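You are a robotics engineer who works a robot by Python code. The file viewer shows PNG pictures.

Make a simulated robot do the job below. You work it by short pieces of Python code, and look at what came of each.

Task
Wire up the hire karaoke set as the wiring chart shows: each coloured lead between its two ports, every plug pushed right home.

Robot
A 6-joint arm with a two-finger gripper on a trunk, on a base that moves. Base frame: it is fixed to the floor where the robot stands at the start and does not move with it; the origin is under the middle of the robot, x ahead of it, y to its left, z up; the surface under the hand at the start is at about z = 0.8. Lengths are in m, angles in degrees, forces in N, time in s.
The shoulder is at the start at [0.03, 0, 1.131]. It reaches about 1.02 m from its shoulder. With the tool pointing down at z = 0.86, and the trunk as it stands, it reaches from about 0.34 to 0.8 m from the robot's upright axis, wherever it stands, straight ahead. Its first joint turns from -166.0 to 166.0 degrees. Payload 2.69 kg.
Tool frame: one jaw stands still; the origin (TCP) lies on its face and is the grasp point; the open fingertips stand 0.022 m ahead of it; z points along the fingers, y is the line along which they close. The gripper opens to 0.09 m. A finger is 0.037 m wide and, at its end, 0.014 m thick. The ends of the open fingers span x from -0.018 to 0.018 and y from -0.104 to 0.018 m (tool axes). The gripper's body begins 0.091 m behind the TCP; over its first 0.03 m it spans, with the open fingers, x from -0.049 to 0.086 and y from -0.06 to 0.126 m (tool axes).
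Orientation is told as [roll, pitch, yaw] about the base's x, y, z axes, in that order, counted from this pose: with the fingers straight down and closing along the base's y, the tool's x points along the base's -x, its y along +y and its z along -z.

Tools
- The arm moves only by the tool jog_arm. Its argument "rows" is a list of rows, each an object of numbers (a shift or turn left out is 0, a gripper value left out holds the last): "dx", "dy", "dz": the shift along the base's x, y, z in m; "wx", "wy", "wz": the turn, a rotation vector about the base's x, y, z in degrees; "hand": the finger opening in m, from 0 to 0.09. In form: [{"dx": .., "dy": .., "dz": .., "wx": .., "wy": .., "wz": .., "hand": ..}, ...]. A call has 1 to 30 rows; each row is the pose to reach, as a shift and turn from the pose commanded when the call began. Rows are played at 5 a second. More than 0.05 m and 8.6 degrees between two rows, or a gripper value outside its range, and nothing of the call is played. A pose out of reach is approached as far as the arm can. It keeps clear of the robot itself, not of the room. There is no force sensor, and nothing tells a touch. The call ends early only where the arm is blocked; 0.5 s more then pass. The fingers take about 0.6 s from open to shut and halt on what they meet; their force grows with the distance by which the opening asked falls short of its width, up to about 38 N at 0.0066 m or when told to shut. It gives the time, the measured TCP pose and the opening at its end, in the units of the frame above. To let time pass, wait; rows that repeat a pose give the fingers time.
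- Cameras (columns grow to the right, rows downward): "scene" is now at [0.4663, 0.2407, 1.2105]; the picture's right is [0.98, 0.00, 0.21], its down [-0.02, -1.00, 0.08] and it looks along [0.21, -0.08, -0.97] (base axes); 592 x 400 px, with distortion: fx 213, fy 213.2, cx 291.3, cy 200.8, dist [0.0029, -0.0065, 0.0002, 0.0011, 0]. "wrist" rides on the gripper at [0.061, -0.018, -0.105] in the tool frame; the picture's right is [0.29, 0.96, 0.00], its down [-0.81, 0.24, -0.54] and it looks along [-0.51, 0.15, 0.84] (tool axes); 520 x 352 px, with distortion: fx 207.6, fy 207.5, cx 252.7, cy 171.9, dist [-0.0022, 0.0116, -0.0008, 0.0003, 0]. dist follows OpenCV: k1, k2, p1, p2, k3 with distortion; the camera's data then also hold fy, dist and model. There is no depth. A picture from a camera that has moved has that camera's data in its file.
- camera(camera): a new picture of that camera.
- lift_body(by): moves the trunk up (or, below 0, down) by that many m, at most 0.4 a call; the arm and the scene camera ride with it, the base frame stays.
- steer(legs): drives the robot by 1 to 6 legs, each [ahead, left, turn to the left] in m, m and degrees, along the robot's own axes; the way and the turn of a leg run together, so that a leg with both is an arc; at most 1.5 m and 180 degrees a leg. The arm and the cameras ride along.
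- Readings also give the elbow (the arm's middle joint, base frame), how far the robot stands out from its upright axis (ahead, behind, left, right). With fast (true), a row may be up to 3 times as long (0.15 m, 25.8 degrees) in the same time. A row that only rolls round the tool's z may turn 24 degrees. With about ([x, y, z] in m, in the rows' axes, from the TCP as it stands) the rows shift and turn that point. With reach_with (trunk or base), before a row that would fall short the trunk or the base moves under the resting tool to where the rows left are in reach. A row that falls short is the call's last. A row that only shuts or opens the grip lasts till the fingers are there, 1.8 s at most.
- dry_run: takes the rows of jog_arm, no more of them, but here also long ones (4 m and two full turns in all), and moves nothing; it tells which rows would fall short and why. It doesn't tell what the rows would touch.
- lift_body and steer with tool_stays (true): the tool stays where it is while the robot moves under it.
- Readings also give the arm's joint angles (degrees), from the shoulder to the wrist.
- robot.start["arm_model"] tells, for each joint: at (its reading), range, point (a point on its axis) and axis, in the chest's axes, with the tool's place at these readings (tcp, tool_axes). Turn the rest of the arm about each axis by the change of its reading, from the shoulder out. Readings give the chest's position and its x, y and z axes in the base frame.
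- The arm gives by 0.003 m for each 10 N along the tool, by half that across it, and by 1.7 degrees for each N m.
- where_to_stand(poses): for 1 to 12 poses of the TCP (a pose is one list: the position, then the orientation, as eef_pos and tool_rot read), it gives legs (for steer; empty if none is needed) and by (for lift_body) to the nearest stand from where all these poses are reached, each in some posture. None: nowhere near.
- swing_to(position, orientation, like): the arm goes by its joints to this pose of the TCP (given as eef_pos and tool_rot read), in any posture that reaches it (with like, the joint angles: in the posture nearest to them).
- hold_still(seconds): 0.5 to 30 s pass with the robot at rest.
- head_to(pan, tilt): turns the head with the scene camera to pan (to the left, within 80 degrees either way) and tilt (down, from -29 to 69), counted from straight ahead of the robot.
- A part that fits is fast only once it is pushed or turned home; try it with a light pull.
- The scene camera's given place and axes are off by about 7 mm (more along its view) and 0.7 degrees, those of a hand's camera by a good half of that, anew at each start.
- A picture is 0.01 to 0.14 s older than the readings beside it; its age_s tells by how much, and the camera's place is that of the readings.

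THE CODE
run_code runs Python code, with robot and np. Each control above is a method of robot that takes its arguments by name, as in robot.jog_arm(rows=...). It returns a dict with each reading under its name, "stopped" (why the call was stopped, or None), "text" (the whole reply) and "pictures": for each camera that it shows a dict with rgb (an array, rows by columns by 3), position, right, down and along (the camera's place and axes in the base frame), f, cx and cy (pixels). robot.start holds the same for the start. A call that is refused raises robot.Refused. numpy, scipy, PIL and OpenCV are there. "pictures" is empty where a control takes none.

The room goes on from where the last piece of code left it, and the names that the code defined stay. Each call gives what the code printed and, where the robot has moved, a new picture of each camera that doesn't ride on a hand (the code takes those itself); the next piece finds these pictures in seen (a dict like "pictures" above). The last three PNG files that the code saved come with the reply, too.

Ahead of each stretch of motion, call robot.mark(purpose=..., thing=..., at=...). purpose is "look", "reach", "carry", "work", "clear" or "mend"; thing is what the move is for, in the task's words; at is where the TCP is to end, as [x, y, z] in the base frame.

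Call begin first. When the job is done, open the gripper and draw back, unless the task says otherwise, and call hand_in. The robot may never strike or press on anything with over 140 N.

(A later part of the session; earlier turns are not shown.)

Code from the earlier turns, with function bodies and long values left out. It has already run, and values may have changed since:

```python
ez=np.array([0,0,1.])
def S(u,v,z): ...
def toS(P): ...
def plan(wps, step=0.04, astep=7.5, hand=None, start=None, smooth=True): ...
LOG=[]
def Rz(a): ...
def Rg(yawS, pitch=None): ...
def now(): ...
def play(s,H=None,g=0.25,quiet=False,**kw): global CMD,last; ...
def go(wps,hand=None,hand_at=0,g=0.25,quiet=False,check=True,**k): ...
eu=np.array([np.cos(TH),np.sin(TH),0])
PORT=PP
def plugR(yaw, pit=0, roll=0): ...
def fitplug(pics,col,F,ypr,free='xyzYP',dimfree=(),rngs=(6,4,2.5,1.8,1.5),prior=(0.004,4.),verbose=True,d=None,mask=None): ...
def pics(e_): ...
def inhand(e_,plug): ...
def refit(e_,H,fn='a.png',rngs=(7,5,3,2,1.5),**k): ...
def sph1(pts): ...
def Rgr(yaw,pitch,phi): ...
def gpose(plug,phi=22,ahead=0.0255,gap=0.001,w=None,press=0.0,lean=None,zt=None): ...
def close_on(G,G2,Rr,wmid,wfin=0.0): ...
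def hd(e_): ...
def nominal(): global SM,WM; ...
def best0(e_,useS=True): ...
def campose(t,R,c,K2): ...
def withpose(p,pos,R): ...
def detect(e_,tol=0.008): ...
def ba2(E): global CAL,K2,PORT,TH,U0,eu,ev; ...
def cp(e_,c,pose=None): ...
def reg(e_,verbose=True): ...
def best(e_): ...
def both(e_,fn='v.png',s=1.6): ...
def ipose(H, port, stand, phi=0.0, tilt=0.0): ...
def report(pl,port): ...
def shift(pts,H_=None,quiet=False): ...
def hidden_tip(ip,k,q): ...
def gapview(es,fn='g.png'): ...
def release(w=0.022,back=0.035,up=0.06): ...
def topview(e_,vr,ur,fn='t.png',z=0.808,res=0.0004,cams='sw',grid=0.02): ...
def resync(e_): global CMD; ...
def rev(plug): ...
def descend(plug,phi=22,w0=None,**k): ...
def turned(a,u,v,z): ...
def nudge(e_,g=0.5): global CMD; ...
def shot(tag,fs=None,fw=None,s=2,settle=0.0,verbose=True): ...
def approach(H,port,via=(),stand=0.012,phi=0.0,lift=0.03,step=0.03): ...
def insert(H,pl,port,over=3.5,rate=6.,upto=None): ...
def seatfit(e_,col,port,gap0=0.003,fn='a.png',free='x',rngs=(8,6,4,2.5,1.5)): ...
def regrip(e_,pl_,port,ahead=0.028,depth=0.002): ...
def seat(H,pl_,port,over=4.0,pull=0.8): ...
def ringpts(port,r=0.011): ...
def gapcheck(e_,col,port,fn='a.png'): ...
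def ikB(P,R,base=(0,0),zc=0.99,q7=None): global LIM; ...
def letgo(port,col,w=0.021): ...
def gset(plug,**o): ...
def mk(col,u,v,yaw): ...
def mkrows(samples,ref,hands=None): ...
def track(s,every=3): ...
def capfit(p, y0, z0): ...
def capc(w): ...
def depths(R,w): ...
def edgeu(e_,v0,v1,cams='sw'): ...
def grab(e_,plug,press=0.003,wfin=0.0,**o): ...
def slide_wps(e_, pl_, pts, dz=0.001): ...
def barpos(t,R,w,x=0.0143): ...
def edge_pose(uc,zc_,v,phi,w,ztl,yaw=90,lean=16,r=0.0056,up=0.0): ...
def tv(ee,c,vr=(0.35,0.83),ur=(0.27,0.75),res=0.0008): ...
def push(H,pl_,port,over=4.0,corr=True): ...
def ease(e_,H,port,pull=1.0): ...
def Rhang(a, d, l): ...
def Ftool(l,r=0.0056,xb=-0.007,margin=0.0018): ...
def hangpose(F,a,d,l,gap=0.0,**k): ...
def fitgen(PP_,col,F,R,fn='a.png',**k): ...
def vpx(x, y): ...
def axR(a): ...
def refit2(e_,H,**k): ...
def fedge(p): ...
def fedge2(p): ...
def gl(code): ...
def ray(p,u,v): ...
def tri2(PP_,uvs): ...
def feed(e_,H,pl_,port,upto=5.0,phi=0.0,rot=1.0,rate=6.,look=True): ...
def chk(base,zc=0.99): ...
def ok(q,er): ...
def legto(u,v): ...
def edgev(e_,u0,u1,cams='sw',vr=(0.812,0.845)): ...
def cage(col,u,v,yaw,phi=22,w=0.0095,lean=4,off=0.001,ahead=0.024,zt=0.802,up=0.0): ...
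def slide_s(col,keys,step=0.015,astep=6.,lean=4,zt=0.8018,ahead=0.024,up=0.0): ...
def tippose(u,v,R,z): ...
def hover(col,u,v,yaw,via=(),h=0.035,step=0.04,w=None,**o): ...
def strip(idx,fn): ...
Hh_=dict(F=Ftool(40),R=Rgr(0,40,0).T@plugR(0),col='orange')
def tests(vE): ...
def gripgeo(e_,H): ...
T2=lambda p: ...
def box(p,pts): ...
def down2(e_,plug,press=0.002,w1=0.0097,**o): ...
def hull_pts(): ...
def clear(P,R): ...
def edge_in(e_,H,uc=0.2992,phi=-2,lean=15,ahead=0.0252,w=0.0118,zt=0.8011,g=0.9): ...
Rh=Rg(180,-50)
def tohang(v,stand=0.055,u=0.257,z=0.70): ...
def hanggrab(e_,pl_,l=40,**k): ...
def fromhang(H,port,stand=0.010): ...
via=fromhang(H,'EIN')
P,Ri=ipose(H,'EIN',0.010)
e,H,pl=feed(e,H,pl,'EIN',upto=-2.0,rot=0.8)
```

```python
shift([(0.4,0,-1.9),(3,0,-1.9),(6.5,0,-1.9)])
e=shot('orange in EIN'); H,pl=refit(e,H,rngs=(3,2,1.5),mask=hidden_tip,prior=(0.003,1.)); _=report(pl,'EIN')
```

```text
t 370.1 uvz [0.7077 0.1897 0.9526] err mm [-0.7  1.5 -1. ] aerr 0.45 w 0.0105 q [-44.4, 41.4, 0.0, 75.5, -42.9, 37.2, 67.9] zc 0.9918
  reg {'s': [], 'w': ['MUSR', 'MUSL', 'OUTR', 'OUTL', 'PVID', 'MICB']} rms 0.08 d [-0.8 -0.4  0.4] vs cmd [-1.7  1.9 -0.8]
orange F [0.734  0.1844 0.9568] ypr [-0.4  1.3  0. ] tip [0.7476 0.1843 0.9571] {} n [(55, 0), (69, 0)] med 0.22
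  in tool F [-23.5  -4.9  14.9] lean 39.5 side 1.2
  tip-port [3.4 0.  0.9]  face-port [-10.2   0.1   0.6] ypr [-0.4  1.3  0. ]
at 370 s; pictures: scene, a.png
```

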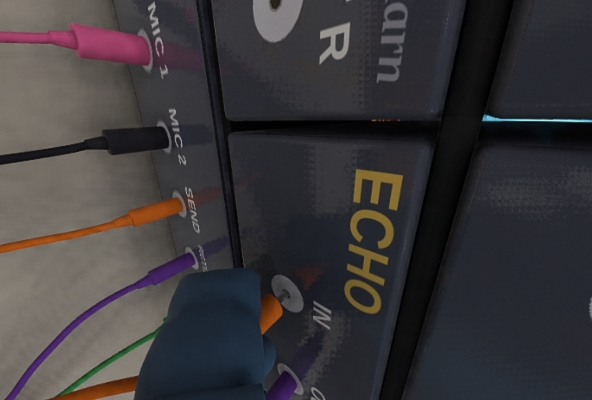

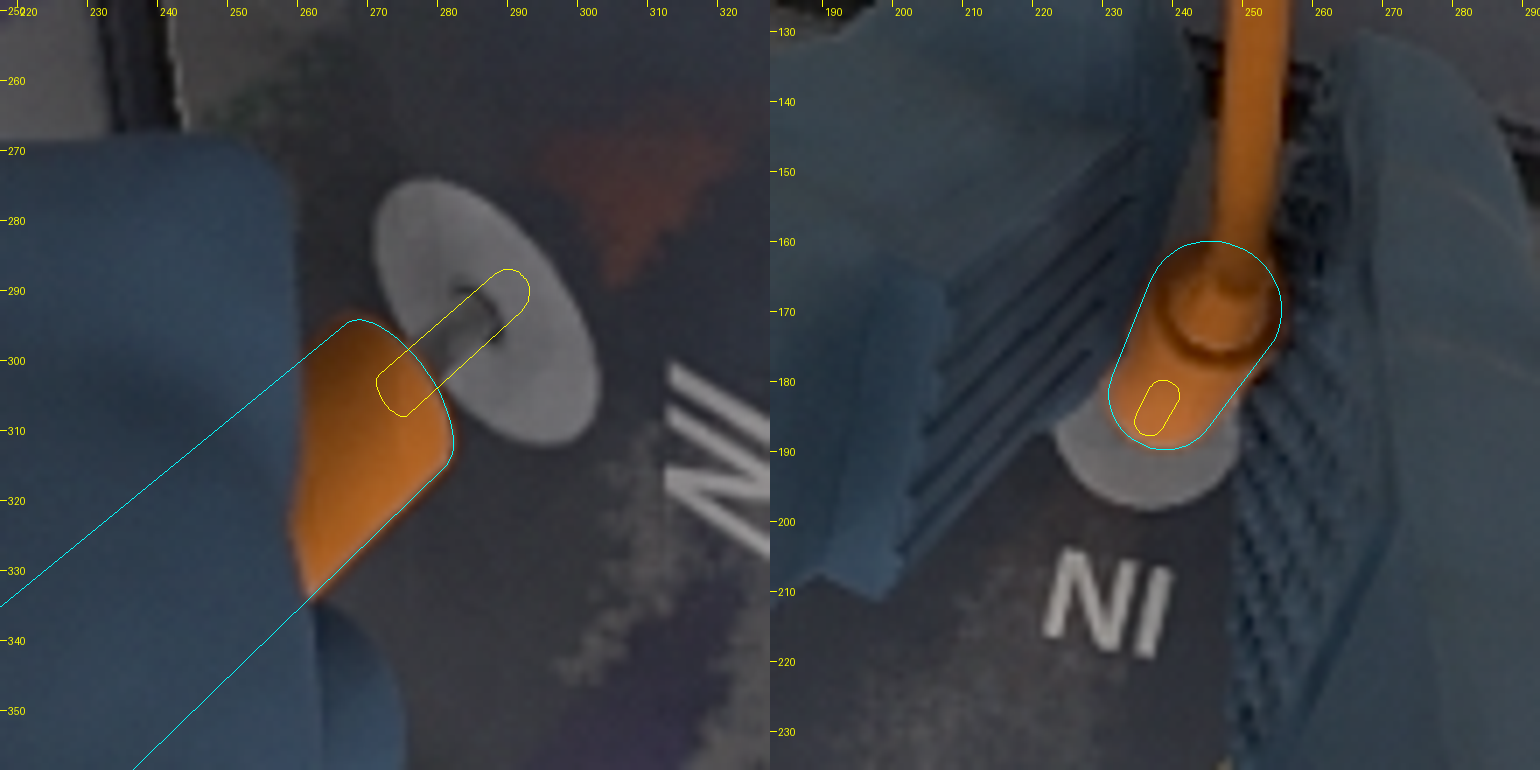

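```python
e,H,pl=push(H,pl,'EIN',over=3.8)
```

```text
t 371.4 uvz [0.7166 0.1908 0.953 ] err mm [-5.8  2.8 -0.2] aerr 0.46 w 0.0105 q [-43.8, 43.0, 0.0, 72.7, -41.5, 38.0, 66.0] zc 0.9913
  reg {'s': [], 'w': ['MUSR', 'MUSL', 'OUTR', 'OUTL', 'PVID']} rms 0.06 d [-0.1 -0.4 -0.2] vs cmd [-5.9  2.  -0.6]
orange F [0.7436 0.1844 0.9567] ypr [-0.6  1.3  0. ] tip [0.7572 0.1842 0.9571] {} n [(54, 0), (69, 0)] med 0.18
  in tool F [-23.4  -4.8  14.7] lean 39.4 side 1.1
  tip-port [13.  -0.   0.8]  face-port [-0.6  0.1  0.5] ypr [-0.6  1.3  0. ]
at 371 s; pictures: scene, a.png
```

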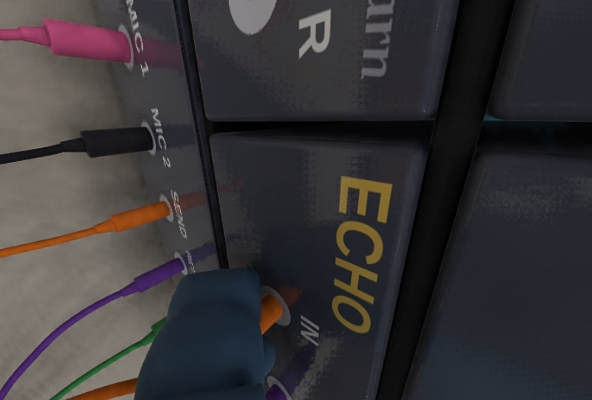

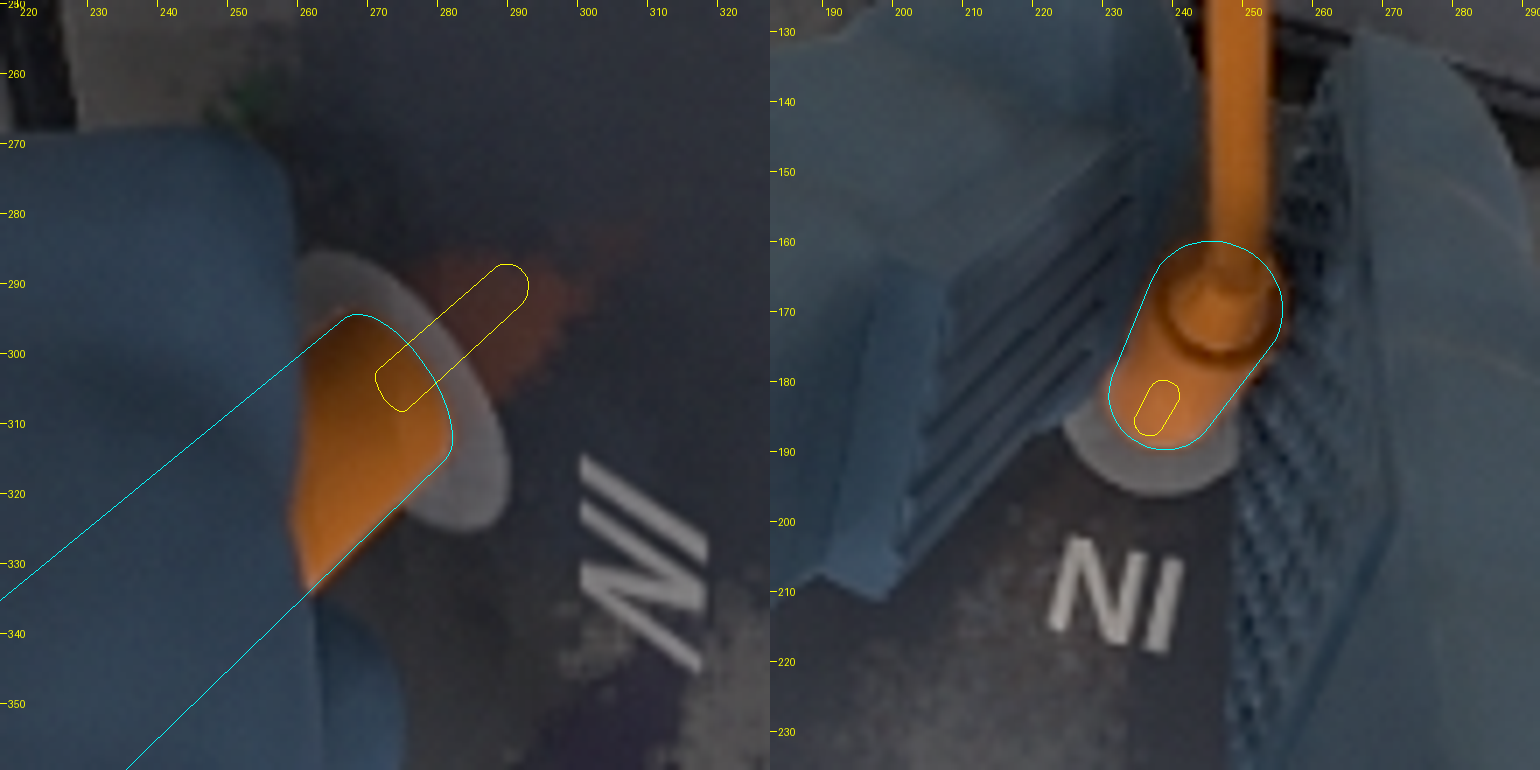

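```python
e,H,pl=ease(e,H,'EIN',pull=2.0)
for i in (64,65):
    x=LOG[i]; q=fitplug(pics(x),'purple',PORT['EOUT']-eu*0.0005,[0,0,0],free='xyzYP',rngs=(3,2,1.5),mask=hidden_tip,prior=(0.003,1.),verbose=False); report(q,'EOUT')
```

```text
t 372.1 uvz [0.7166 0.1906 0.953 ] err mm [ 2.1  2.5 -0.2] aerr 0.43 w 0.0105 q [-43.9, 42.3, 0.0, 73.8, -42.0, 37.2, 66.3] zc 0.9911
  reg {'s': [], 'w': ['MUSR', 'MUSL', 'OUTR', 'OUTL', 'PVID']} rms 0.07 d [ 0.1 -0.3  0.1] vs cmd [ 2.5  2.2 -0.7]
orange F [0.7442 0.1847 0.9566] ypr [-0.3  1.4  0. ] tip [0.7578 0.1847 0.957 ] {} n [(54, 0), (70, 0)] med 0.19
  in tool F [-23.4  -4.8  14.7] lean 39.4 side 1.2
  tip-port [13.6  0.4  0.7]  face-port [0.  0.5 0.4] ypr [-0.3  1.4  0. ]
  tip-port [13.4  0.6  0.2]  face-port [-0.2  0.7  0.4] ypr [-0.4 -1.2  0. ]
  tip-port [13.4  0.6 -0.1]  face-port [-0.2  0.6  0.3] ypr [-0.3 -1.6  0. ]
at 372 s; pictures: scene, a.png
```

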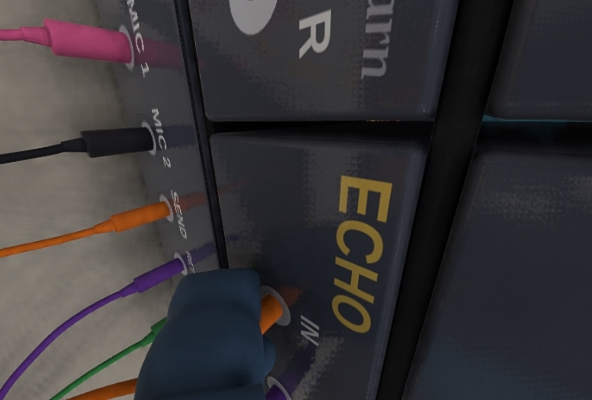

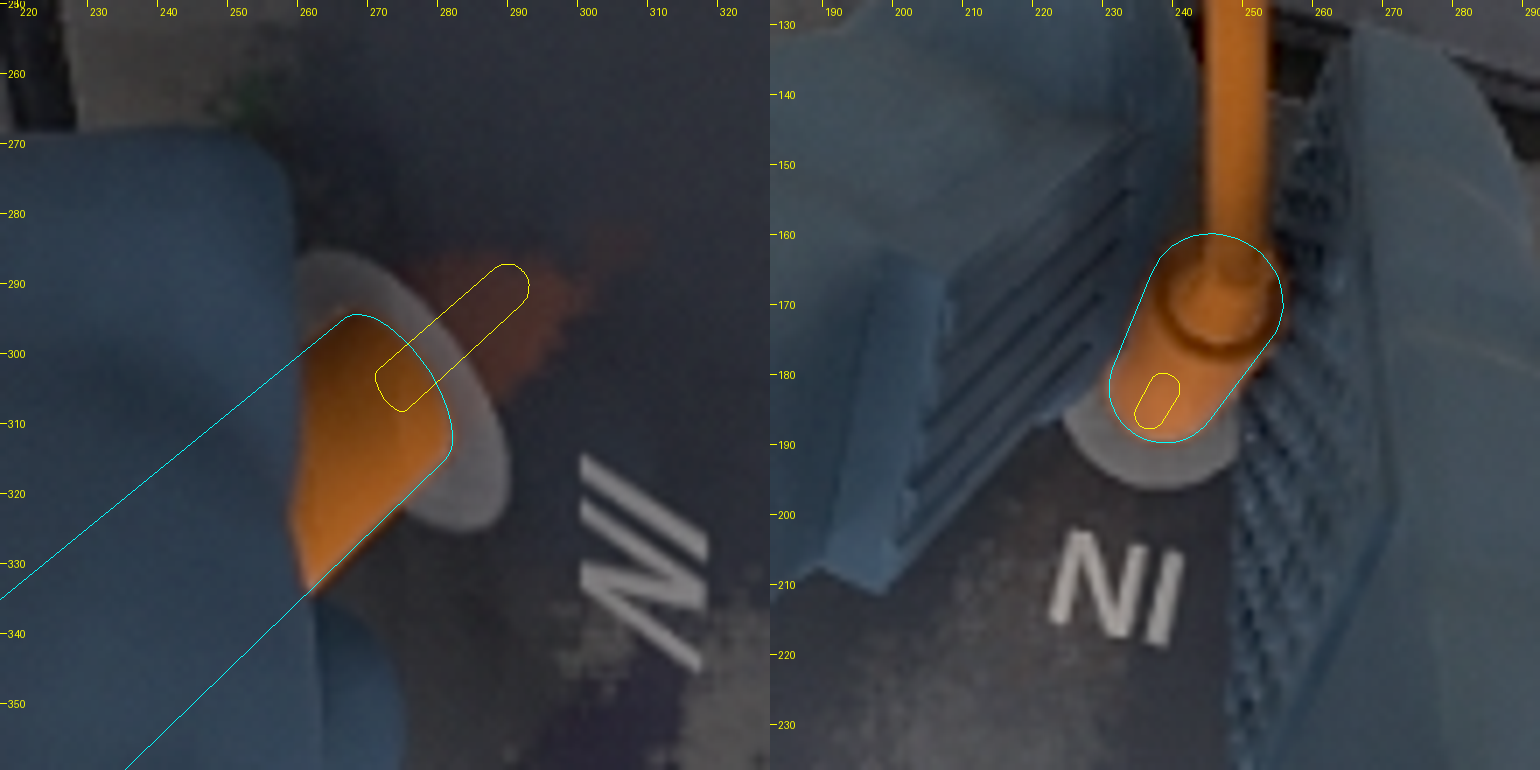

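```python
x=LOG[-9] if False else [x for x in LOG if x['tag']=='orange2 prehang'][-1]
x2=[x for x in LOG if x['tag']=='orange edge closed'][-1]
Fb=tri2([cp(x,'s'),cp(x2,'s')],[vpx(492,445),vpx(508,245)]); Fp=tri2([cp(x,'s'),cp(x2,'s')],[vpx(482,517),vpx(574,249)]); print(toS(Fb),toS(Fp))
def tohang(F,r,v0,z0,stand=0.05):
    P,R=hangpose(F,-ez,eu,40,gap=0.004,r=r,margin=0.003); P0=P-R[:,2]*stand+ez*0.015; v=toS(P)[1]
    return [(S(0.60,v0*0.8+v*0.2,z0+0.05),Rg(0,42)@Rz(-15)),(S(0.42,v0*0.3+v*0.7,0.99),Rg(180,-45)@Rz(105)),(S(0.24,v,0.89),Rh@Rz(30)),(P0+ez*0.03,Rh@Rz(5)),(P0,Rh)],P
wps,Pg=tohang(Fb,0.0073,0.19,0.956); track(plan(wps),4)
```

```text
[0.2472 0.2107 0.6873] [0.2507 0.2634 0.6914]
0 [0.695 0.189 0.962] [-45.  40.   0.  78. -43.  37.  66.] 0.0
4 [0.57  0.193 1.003] [-53.  25.   0.  97. -52.  38.  58.] 0.0
8 [0.482 0.195 0.995] [-62.  18.   0. 109. -60.  41.  44.] 0.0
12 [0.398 0.197 0.978] [-71.  15.   0. 118. -65.  45.  28.] 0.0
16 [0.328 0.198 0.939] [-81.  17.   0. 125. -70.  50.  14.] 0.0
20 [0.257 0.199 0.899] [-91.  21.   0. 129. -71.  53.  -2.] 0.0
24 [0.214 0.199 0.803] [-97.  34.   0. 130. -77.  52. -13.] 0.0
26 [0.21  0.199 0.765] [-98.  40.   0. 129. -80.  51. -14.] 0.0
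at 372 s; pictures: none, as the robot has not moved
```

```python
letgo('EIN','orange',0.018)
t,R=now()
robot.mark(purpose='reach',thing='black lead, hanging plug',at=Pg.tolist())
go([(t+S(-0.025,0,0.03),R)]+wps,hand=0.024,hand_at=0.3,g=0)
e=shot('black2 prehang',settle=0.5); both(e)
pl=fitgen(pics(e),'black',Fb,axR(-ez),rngs=(8,5,3,2,1.5),prior=(0.005,6.))
```

```text
t 379.7 uvz [0.2099 0.2001 0.763 ] err mm [-0.2  0.8 -2.1] aerr 0.12 w 0.0245 q [-97.8, 39.7, 0.0, 129.4, -80.3, 51.1, -13.9] zc 0.9917
  reg {'s': ['SPKL'], 'w': []} rms 0.01 d [ 0.1 -0.1 -0.5] vs cmd [-0.8  1.  -2.4]
black F [0.2467 0.2129 0.6881] axis [-0.158 -0.048 -0.986]
at 380 s; pictures: scene, v.png, a.png
```

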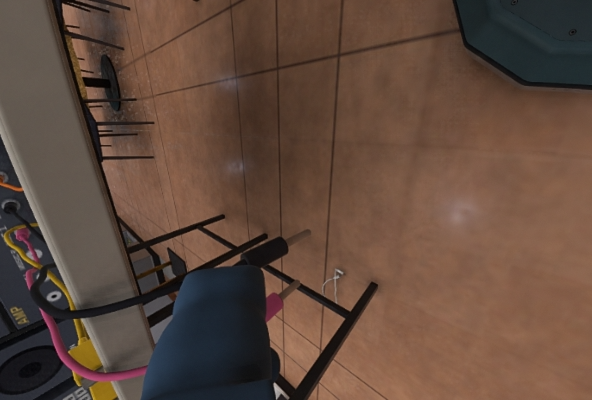

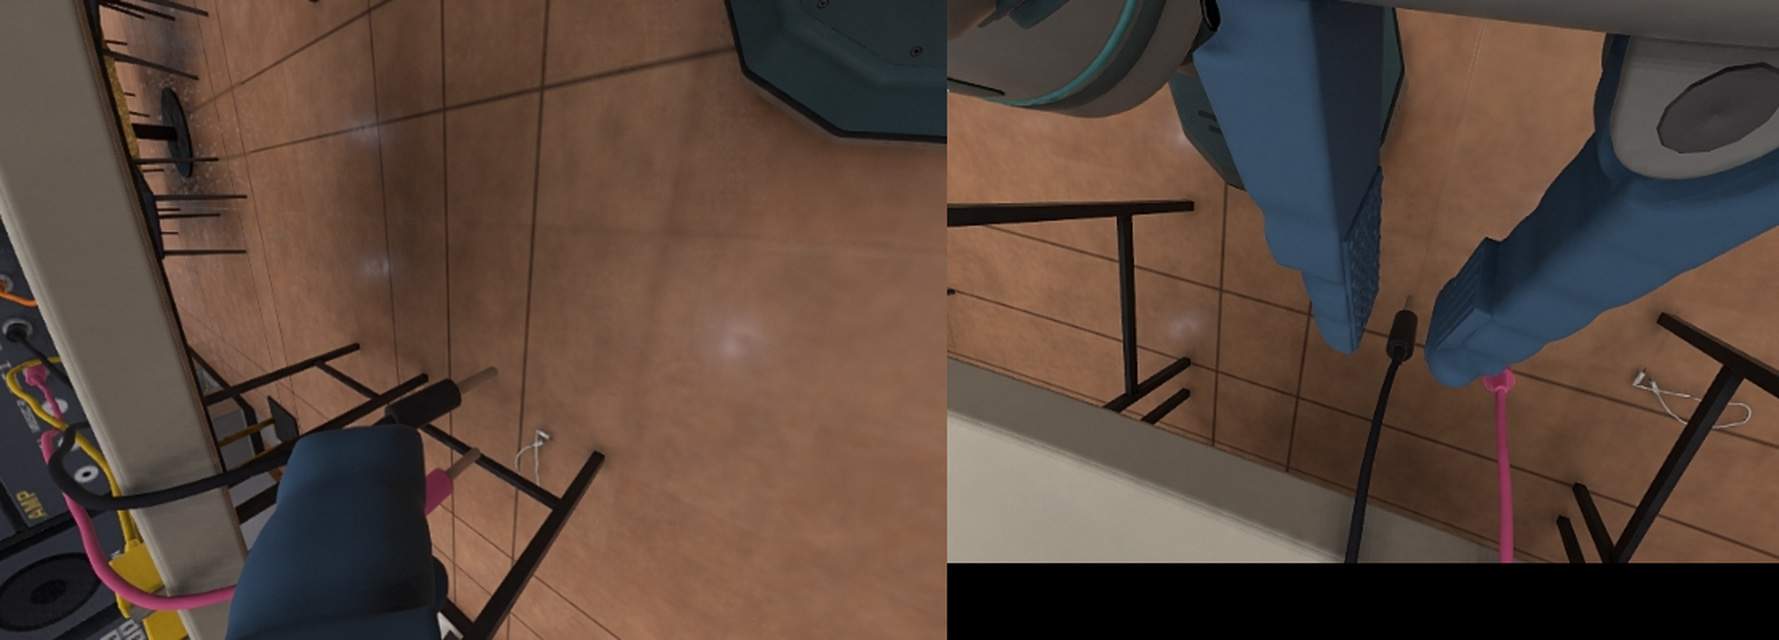

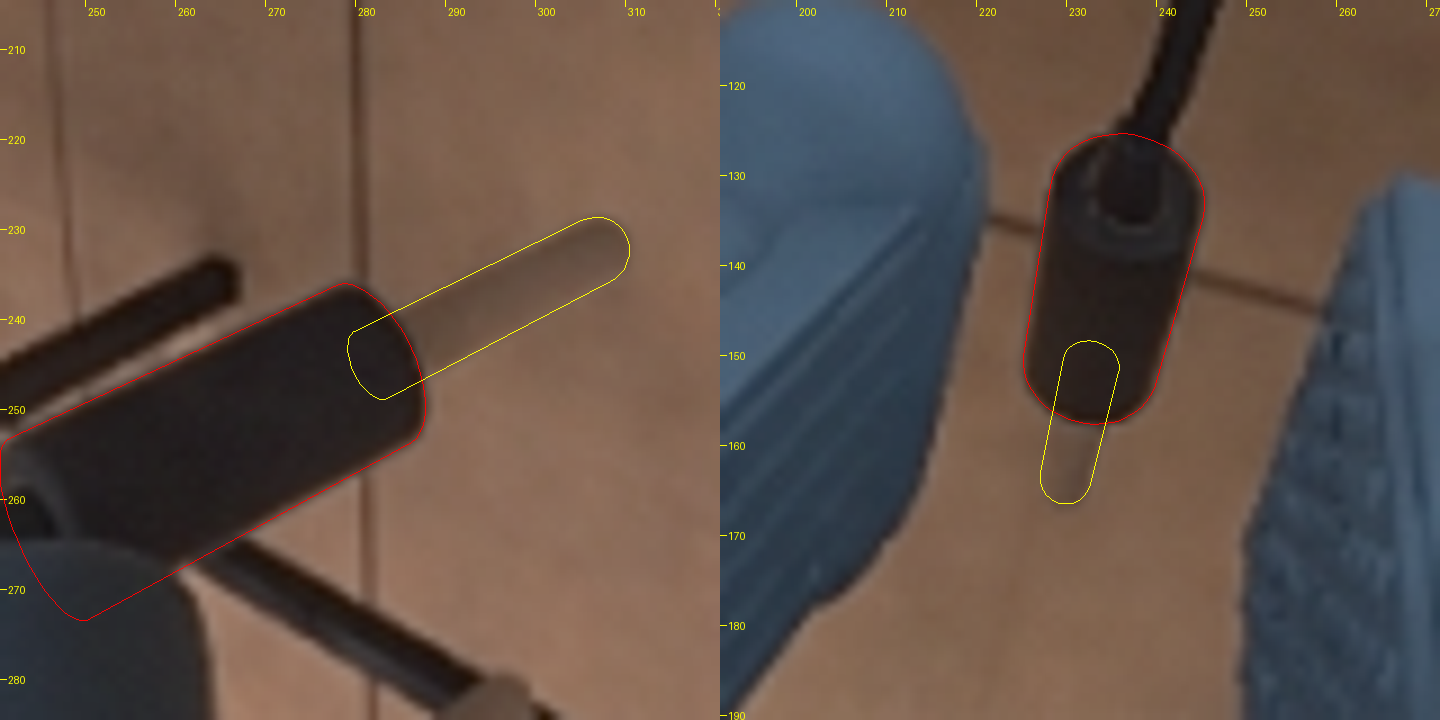

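```python
def hanggrab(e_,pl_,margin=0.003,R=None,**k):
    nudge(e_,0.9); r=pl_['d']['r']; F=pl_['F']; R=Rh if R is None else R; a=R.T@pl_['R'][:,0]; l=np.degrees(np.arctan2(a[2],-a[0]))
    Pb=F+pl_['R'][:,0]*0-R@(Ftool(l,r=r,margin=margin,**k)-np.array([0,0.0004-a[1]*0.015,0])); Pa=Pb+R[:,1]*0.0038
    s=plan([(Pa-R[:,2]*0.028,R),(Pa,R)],step=0.018); n=len(s); s+=[(Pa*.5+Pb*.5,R),(Pb,R),(Pb,R),(Pb,R)]
    play(s,[None]*n+[2*r+0.006,2*r+0.006,2*r+0.002,0.0],g=0)
    e2_=shot(pl_['col']+'2 closed'); Hn,p2=refit2(e2_,dict(inhand(e2_,pl_)),rngs=(5,3,2,1.5),prior=(0.004,5.)); gripgeo(e2_,Hn)
    a=Hn['R'][:,0]; print('   ahead of finger %.1f'%(1e3*(Hn['F']@a-max(np.array([-0.0175,0,0.0205])@a,np.array([-0.0143,-0.02,0.0043])@a+0.0083))))
    return e2_,Hn,p2
e,H,pl=hanggrab(e,pl); both(e)
```

```text
t 382.3 uvz [0.2525 0.2082 0.7189] err mm [1.2 2.3 1.5] aerr 0.41 w 0.0133 q [-91.8, 46.7, 0.0, 126.3, -90.0, 49.6, -8.6] zc 0.9917
  reg {'s': [], 'w': []} rms 0.00 d [0. 0. 0.] vs cmd [0.9 2.1 1.5]
black F [0.2475 0.2148 0.6884] axis [-0.164  0.003 -0.986]
  in tool F [-26.3  -6.7  16.1] lean 30.7 side -0.1
   w 13.3  cap gap 1.5 at x -8.4 s -20.9 angle 0  q [-8.4 -6.7  5.4]  tips z 0.6930 0.6969
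   ahead of finger 5.4
at 382 s; pictures: scene, a.png, v.png
```

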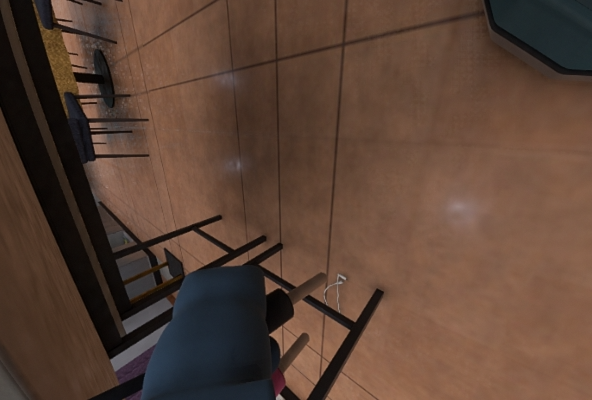

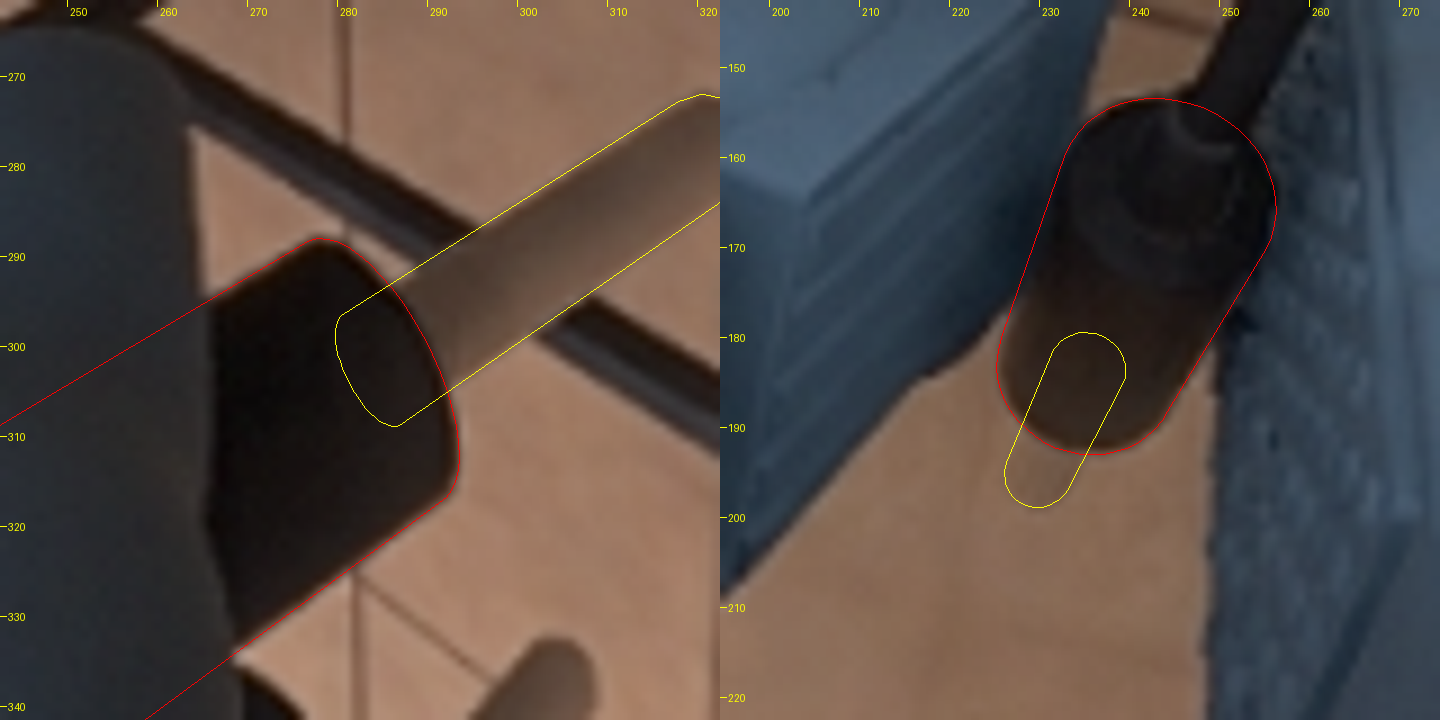

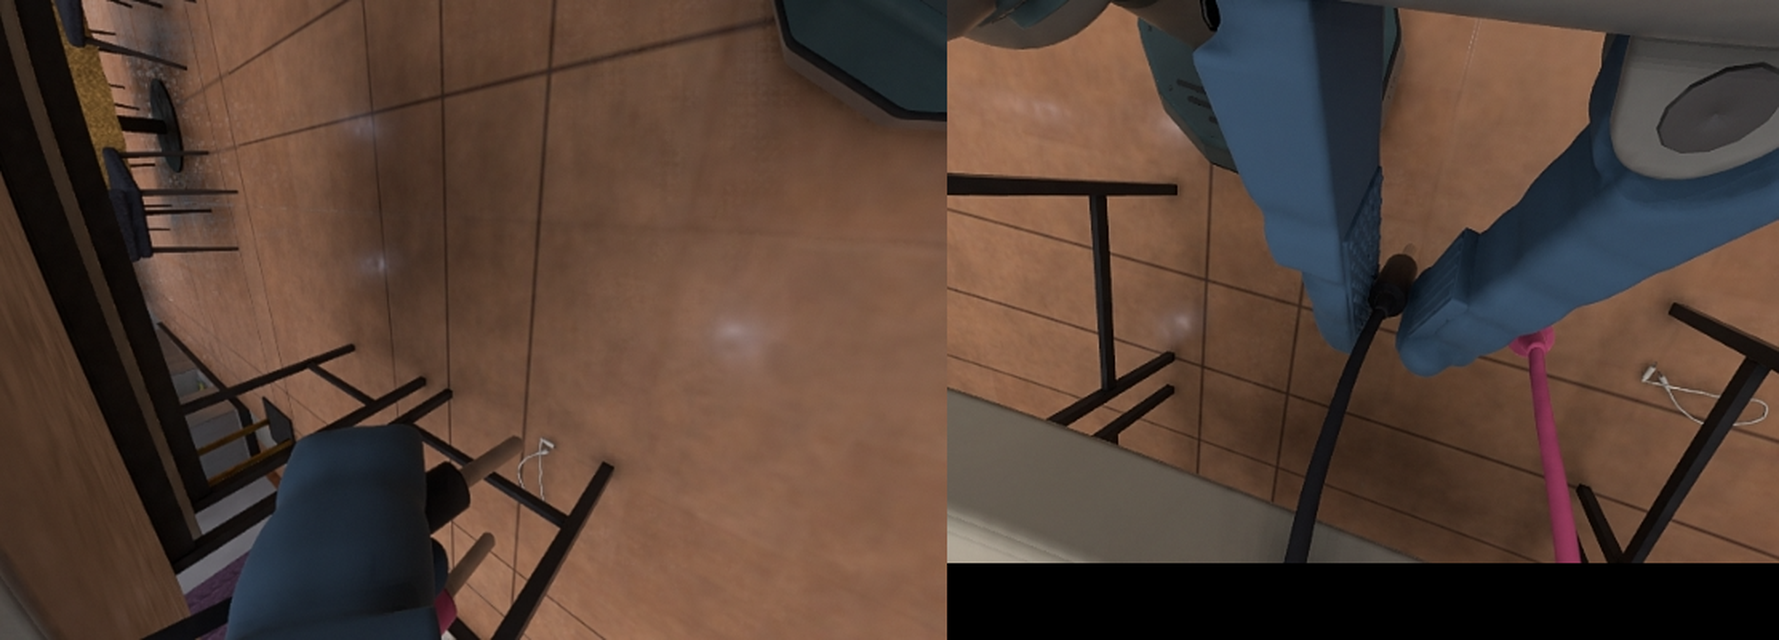

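```python
via=fromhang(H,'MICB'); via[-1]=(via[-1][0]+S(-0.02,0,0),None); P,Ri=ipose(H,'MICB',0.010)
track(plan([(a,Ri if b is None else b) for a,b in via]+[(P,Ri)],step=0.035),4); print(clear(*ipose(H,'MICB',-0.03)))
e,H,pl=approach(H,'MICB',via=via,lift=0,step=0.035,stand=0.012)
```

```text
0 [0.247 0.206 0.735] [-92.  44.   0. 127. -88.  50. -11.] 0.0
4 [0.235 0.206 0.852] [-94.  27.   0. 130. -75.  52. -10.] 0.0
8 [0.281 0.199 0.929] [-87.  17.   0. 128. -69.  52.   2.] 0.0
12 [0.353 0.189 0.989] [-76.  11.   0. 122. -65.  49.  13.] 0.0
16 [0.424 0.179 1.045] [-66.   9.   0. 114. -56.  47.  23.] 0.0
20 [0.485 0.17  1.059] [-58.  13.   0. 103. -44.  47.  34.] 0.0
24 [0.546 0.162 1.072] [-51.  19.   0.  92. -31.  50.  45.] 0.0
28 [0.638 0.158 1.061] [-43.  29.   0.  77. -22.  51.  47.] 0.0
30 [0.673 0.159 1.05 ] [-41.  34.   0.  70. -21.  52.  44.] 0.0
('stack', np.float64(0.036), 'minz 1.084')
t 389.5 uvz [0.6711 0.1601 1.0476] err mm [-0.2  1.2 -1.9] aerr 0.61 w 0.0133 q [-42.2, 33.2, 0.0, 71.0, -22.5, 51.9, 44.8] zc 0.9911
  reg {'s': ['OUTR', 'MICB', 'MICA'], 'w': ['MUSR', 'MUSL', 'SPKL', 'OUTR', 'OUTL', 'PVID', 'PPAD', 'SVID']} rms 0.08 d [0.5 0.1 0.7] vs cmd [ 0.7  1.7 -0.4]
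black F [0.703  0.1545 1.049 ] ypr [1.2 0.7 0. ] tip [0.733  0.1552 1.0494] {} n [(59, 53), (30, 18)] med 0.21
  in tool F [-26.5  -6.2  16.1] lean 30.2 side 0.9
  tip-port [-11.2   3.    0.3]  face-port [-41.2   2.4  -0.1] ypr [1.2 0.7 0. ]
at 390 s; pictures: scene, v.png, a.png
```

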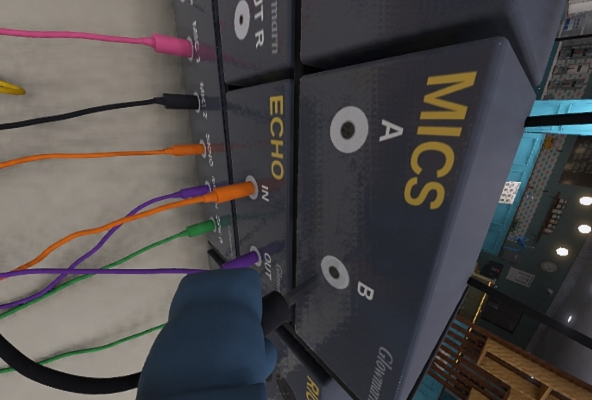

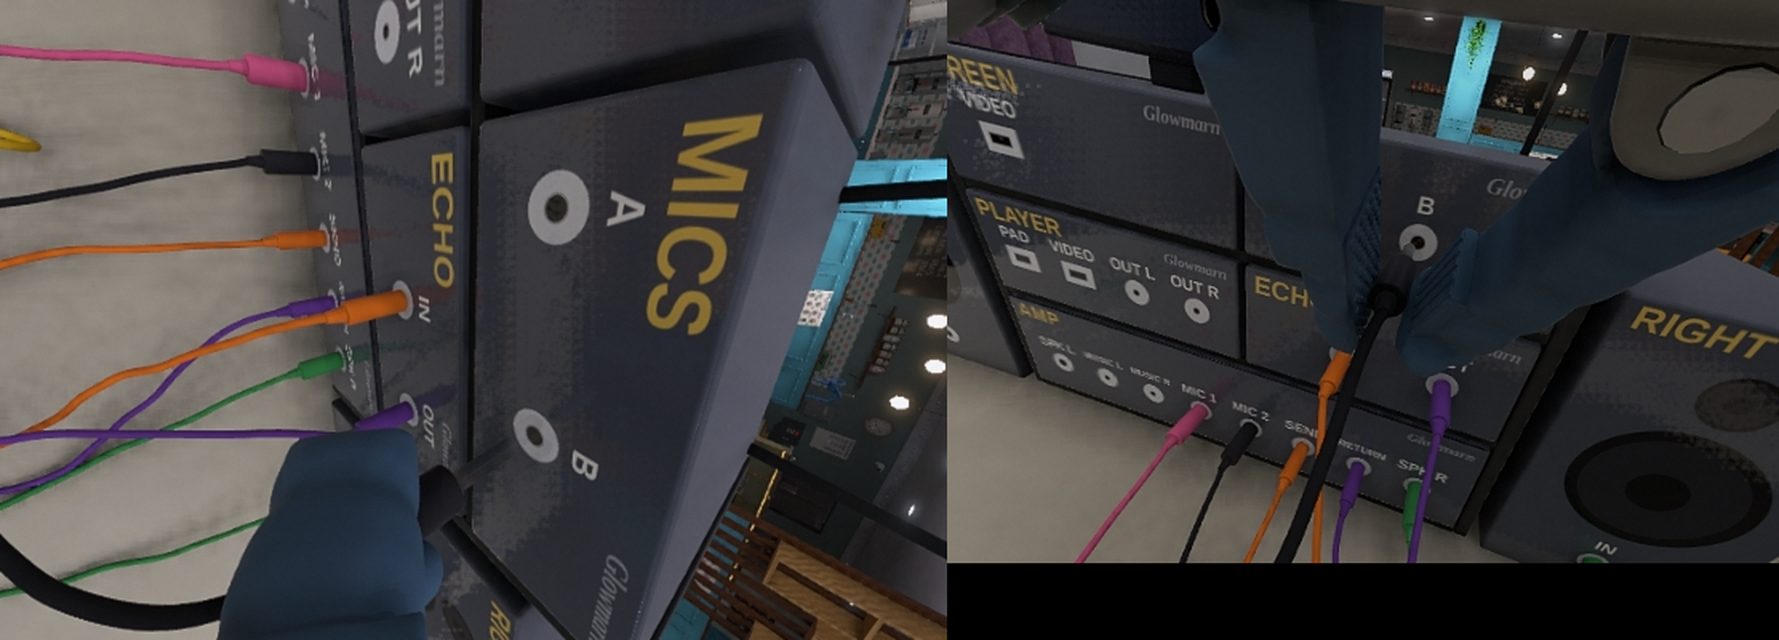

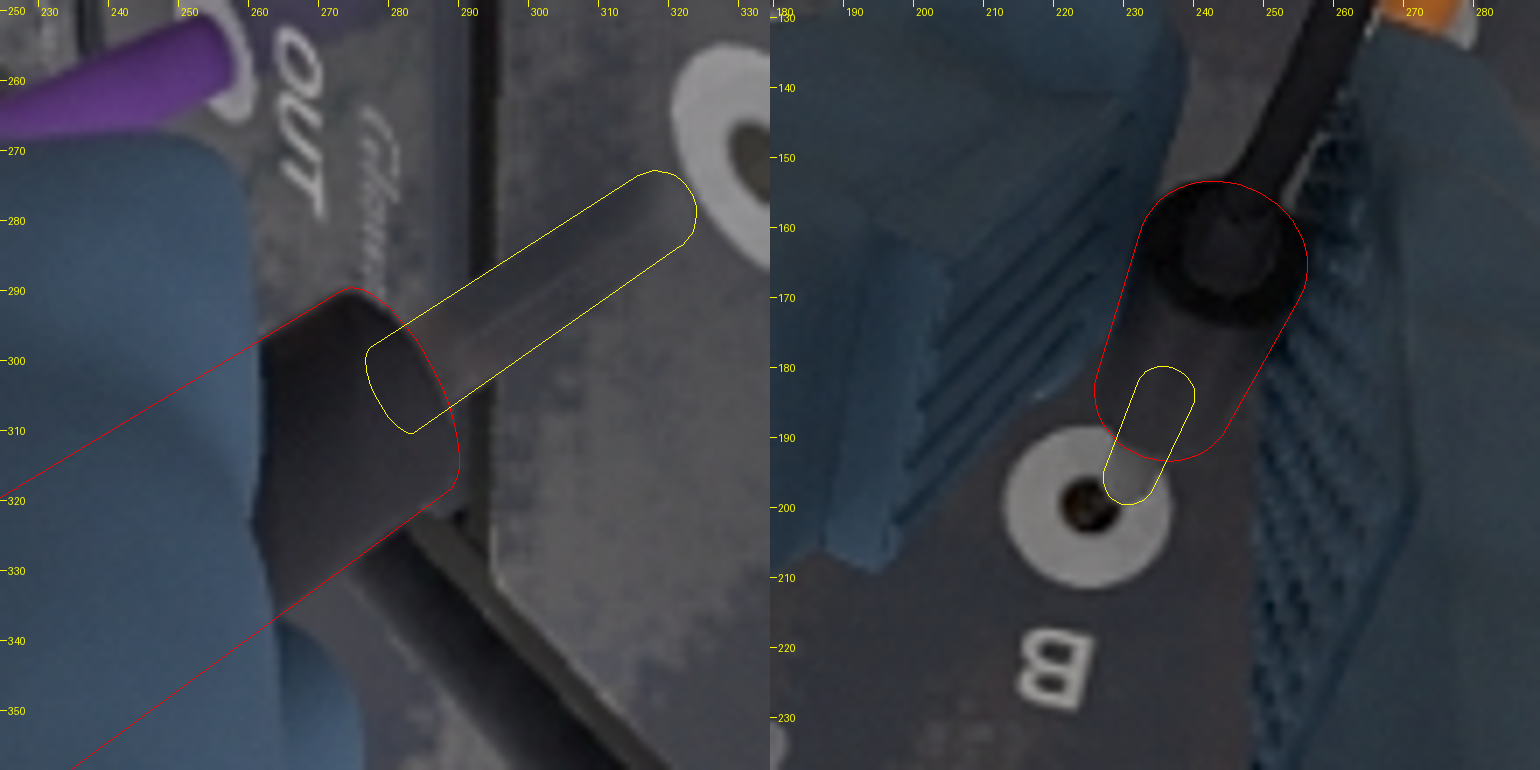

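```python
e,H,pl=feed(e,H,pl,'MICB',upto=24,rot=0.7)
```

```text
t 391.7 uvz [0.7041 0.1583 1.0502] err mm [-2.5  1.5  0.4] aerr 0.43 w 0.0133 q [-40.2, 38.2, 0.0, 62.0, -20.0, 55.6, 41.4] zc 0.9911
  reg {'s': ['MICA'], 'w': ['MUSR', 'MUSL', 'SPKL', 'OUTR', 'OUTL', 'PVID', 'MICA']} rms 0.07 d [ 0.4 -0.5 -0.1] vs cmd [-1.6  2.1  0.2]
black F [0.7356 0.1523 1.0492] ypr [ 0.2 -0.3  0. ] tip [0.7656 0.1524 1.0491] {} n [(47, 0), (62, 0)] med 0.13
  in tool F [-26.2  -6.3  16. ] lean 30.5 side 0.7
  tip-port [21.4  0.3 -0.1]  face-port [-8.6  0.2  0.1] ypr [ 0.2 -0.3  0. ]
at 392 s; pictures: scene, a.png
```

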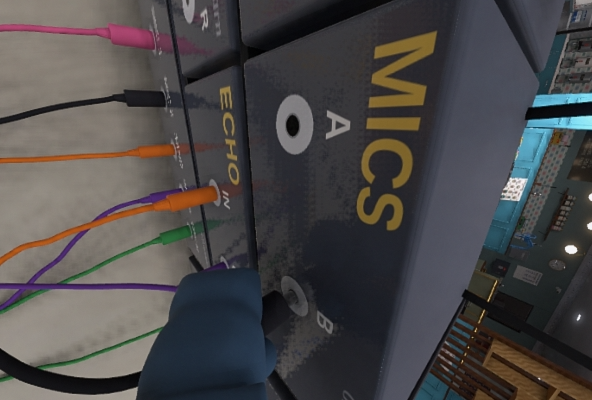

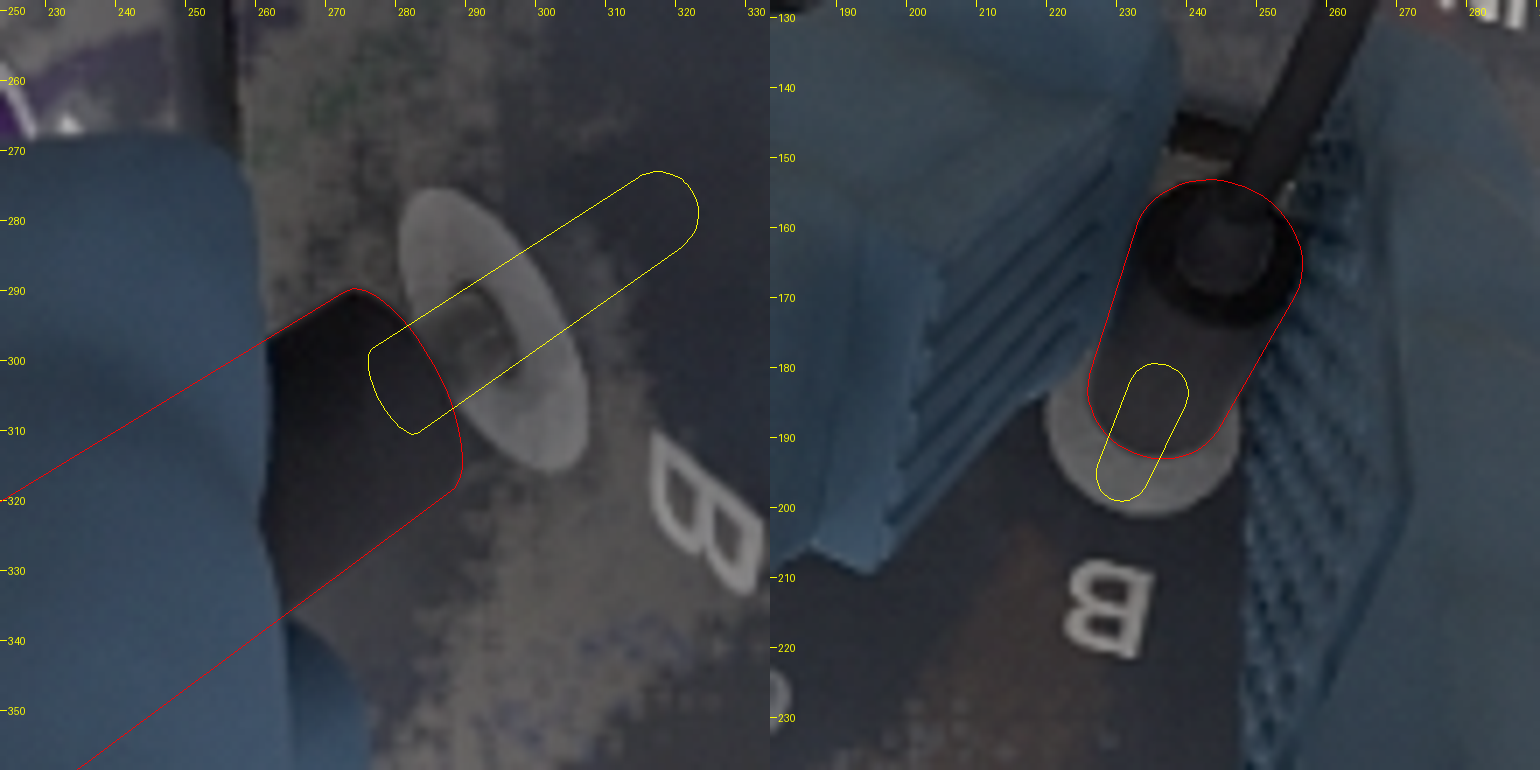

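```python
e,H,pl=push(H,pl,'MICB',over=3.0)
if (toS(pl['F'])-toS(PORT['MICB']))[0]>-0.0008: e,H,pl=ease(e,H,'MICB',pull=1.5)
```

```text
t 393.0 uvz [0.7132 0.1594 1.0496] err mm [-4.9  2.8 -0.1] aerr 0.38 w 0.0133 q [-39.7, 39.9, 0.0, 59.0, -19.4, 56.9, 40.4] zc 0.9909
  reg {'s': ['MICA'], 'w': ['MUSR', 'MUSL', 'SPKL', 'OUTR', 'OUTL', 'PVID', 'MICA']} rms 0.05 d [-0.2 -0.8 -0.1] vs cmd [-4.8  2.4  0.4]
black F [0.744  0.1524 1.0493] ypr [ 0.1 -0.5  0. ] tip [0.774  0.1524 1.0491] {} n [(47, 0), (74, 0)] med 0.19
  in tool F [-26.2  -6.3  16.1] lean 30.5 side 0.7
  tip-port [29.8  0.3 -0. ]  face-port [-0.2  0.2  0.2] ypr [ 0.1 -0.5  0. ]
t 393.7 uvz [0.7132 0.1592 1.0494] err mm [ 1.4  2.6 -0.3] aerr 0.51 w 0.0133 q [-39.9, 39.2, 0.0, 60.1, -19.7, 56.2, 40.6] zc 0.9911
  reg {'s': ['MICA'], 'w': ['MUSR', 'MUSL', 'SPKL', 'OUTR', 'OUTL', 'PVID', 'MICA']} rms 0.08 d [ 0.2 -0.4 -0.1] vs cmd [1.6 2.3 0.3]
black F [0.7441 0.1524 1.0493] ypr [ 0.2 -0.3  0. ] tip [0.7741 0.1524 1.0491] {} n [(49, 0), (63, 0)] med 0.17
  in tool F [-26.2  -6.3  16.1] lean 30.5 side 0.6
  tip-port [29.9  0.3 -0. ]  face-port [-0.1  0.2  0.2] ypr [ 0.2 -0.3  0. ]
at 394 s; pictures: scene, a.png
```

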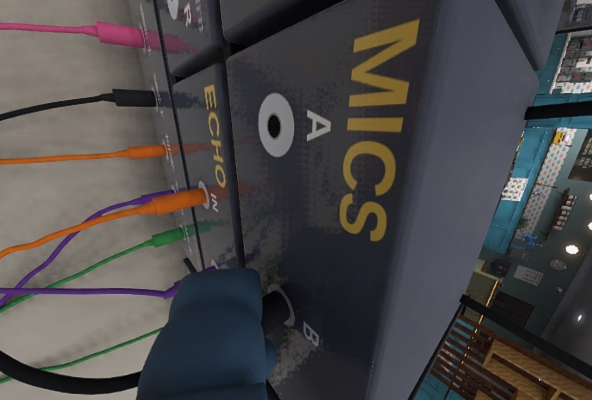

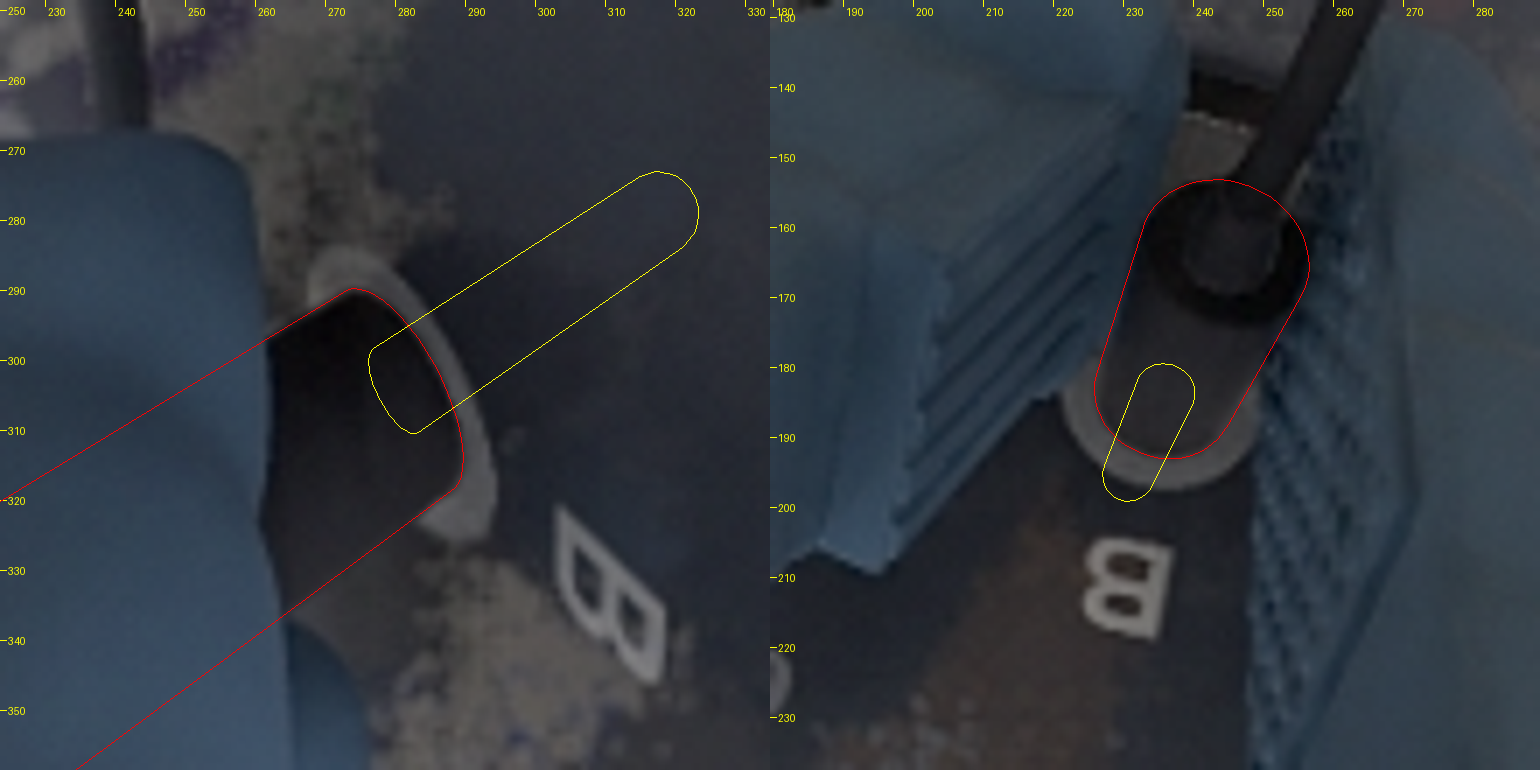

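```python
Hr=dict(F=np.array([-0.0239,-0.0056,0.0166]),R=Rgr(0,16,0).T@plugR(0),col='red')
for base in [(0.07,-0.18),(0.085,-0.17)]:
    print(base)
    T={}
    G,Rr=cage('red',0.786,-0.255,101,phi=21.5,w=0.0085,lean=7,ahead=0.026); T['grab']=(G,Rr); T['hover']=(G+ez*0.028,Rr)
    for vE in (0.14,0.17):
        T['edge0 %.2f'%vE]=cage('red',0.314,vE,94,phi=21.5,w=0.008,lean=7)
        T['edge1 %.2f'%vE]=edge_pose(0.299,0.8067,vE-0.025,-1,0.012,0.8011,yaw=92,lean=15)
    T['MUSR']=ipose(Hr,'MUSR',-0.0176)
    T['hang .34']=hangpose(S(0.25,0.34,0.70),-ez,eu,40); T['hang .26']=hangpose(S(0.25,0.26,0.69),-ez,eu,40)
    T['OUTR']=ipose(Hh_,'OUTR',-0.0136); T['MICA']=ipose(Hh_,'MICA',-0.0136)
    T['high']=(S(0.31,0.35,1.35),Rgr(35,20,-10))
    for k,(P,R) in T.items(): print('  %-10s'%k,*ikB(P,R,base,0.99))
```

```text
(0.07, -0.18)
  grab       [   1.   81.    0.   12.   -0.  109. -108.] 0.022
  hover      [   1.   79.    0.   12.   -0.  111. -108.] 0.033
  edge0 0.14 [-49.  23.   0. 128.  27.  45. -72.] 0.0
  edge1 0.14 [-58.  13.   0. 145.  42.  14. -82.] 0.0
  edge0 0.17 [-52.  25.   0. 124.  28.  46. -69.] 0.0
  edge1 0.17 [-61.  15.   0. 141.  37.  14. -73.] 0.0
  MUSR       [-51.  78.   0.  12. -11.  80.  45.] 0.001
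  hang .34   [-100.   51.    0.  107.  -69.   55.  -28.] 0.0
  hang .26   [-101.   48.    0.  121.  -77.   52.  -14.] 0.0
  OUTR       [-53.  45.   0.  68. -41.  45.  71.] 0.0
  MICA       [-49.  34.   0.  74. -36.  47.  62.] 0.0
  high       [-84.  33.   0.  20. -23. 115.  28.] 0.025
(0.085, -0.17)
  grab       [   2.   73.    0.   28.   -1.  102. -108.] 0.0
  hover      [   2.   72.    0.   25.   -1.  105. -108.] 0.0
  edge0 0.14 [-50.  21.   0. 131.  28.  44. -73.] 0.0
  edge1 0.14 [-59.  11.   0. 147.  40.  14. -78.] 0.024
  edge0 0.17 [-53.  23.   0. 127.  28.  45. -70.] 0.0
  edge1 0.17 [-62.  13.   0. 144.  40.  13. -75.] 0.0
  MUSR       [-51.  66.   0.  36. -12.  68.  48.] 0.0
  hang .34   [-102.   51.    0.  108.  -69.   55.  -26.] 0.0
  hang .26   [-103.   48.    0.  122.  -76.   52.  -13.] 0.0
  OUTR       [-54.  42.   0.  74. -43.  43.  74.] 0.0
  MICA       [-49.  31.   0.  79. -38.  46.  64.] 0.0
  high       [-85.  30.   0.  25. -23. 115.  30.] 0.0
at 394 s; pictures: none, as the robot has not moved
```

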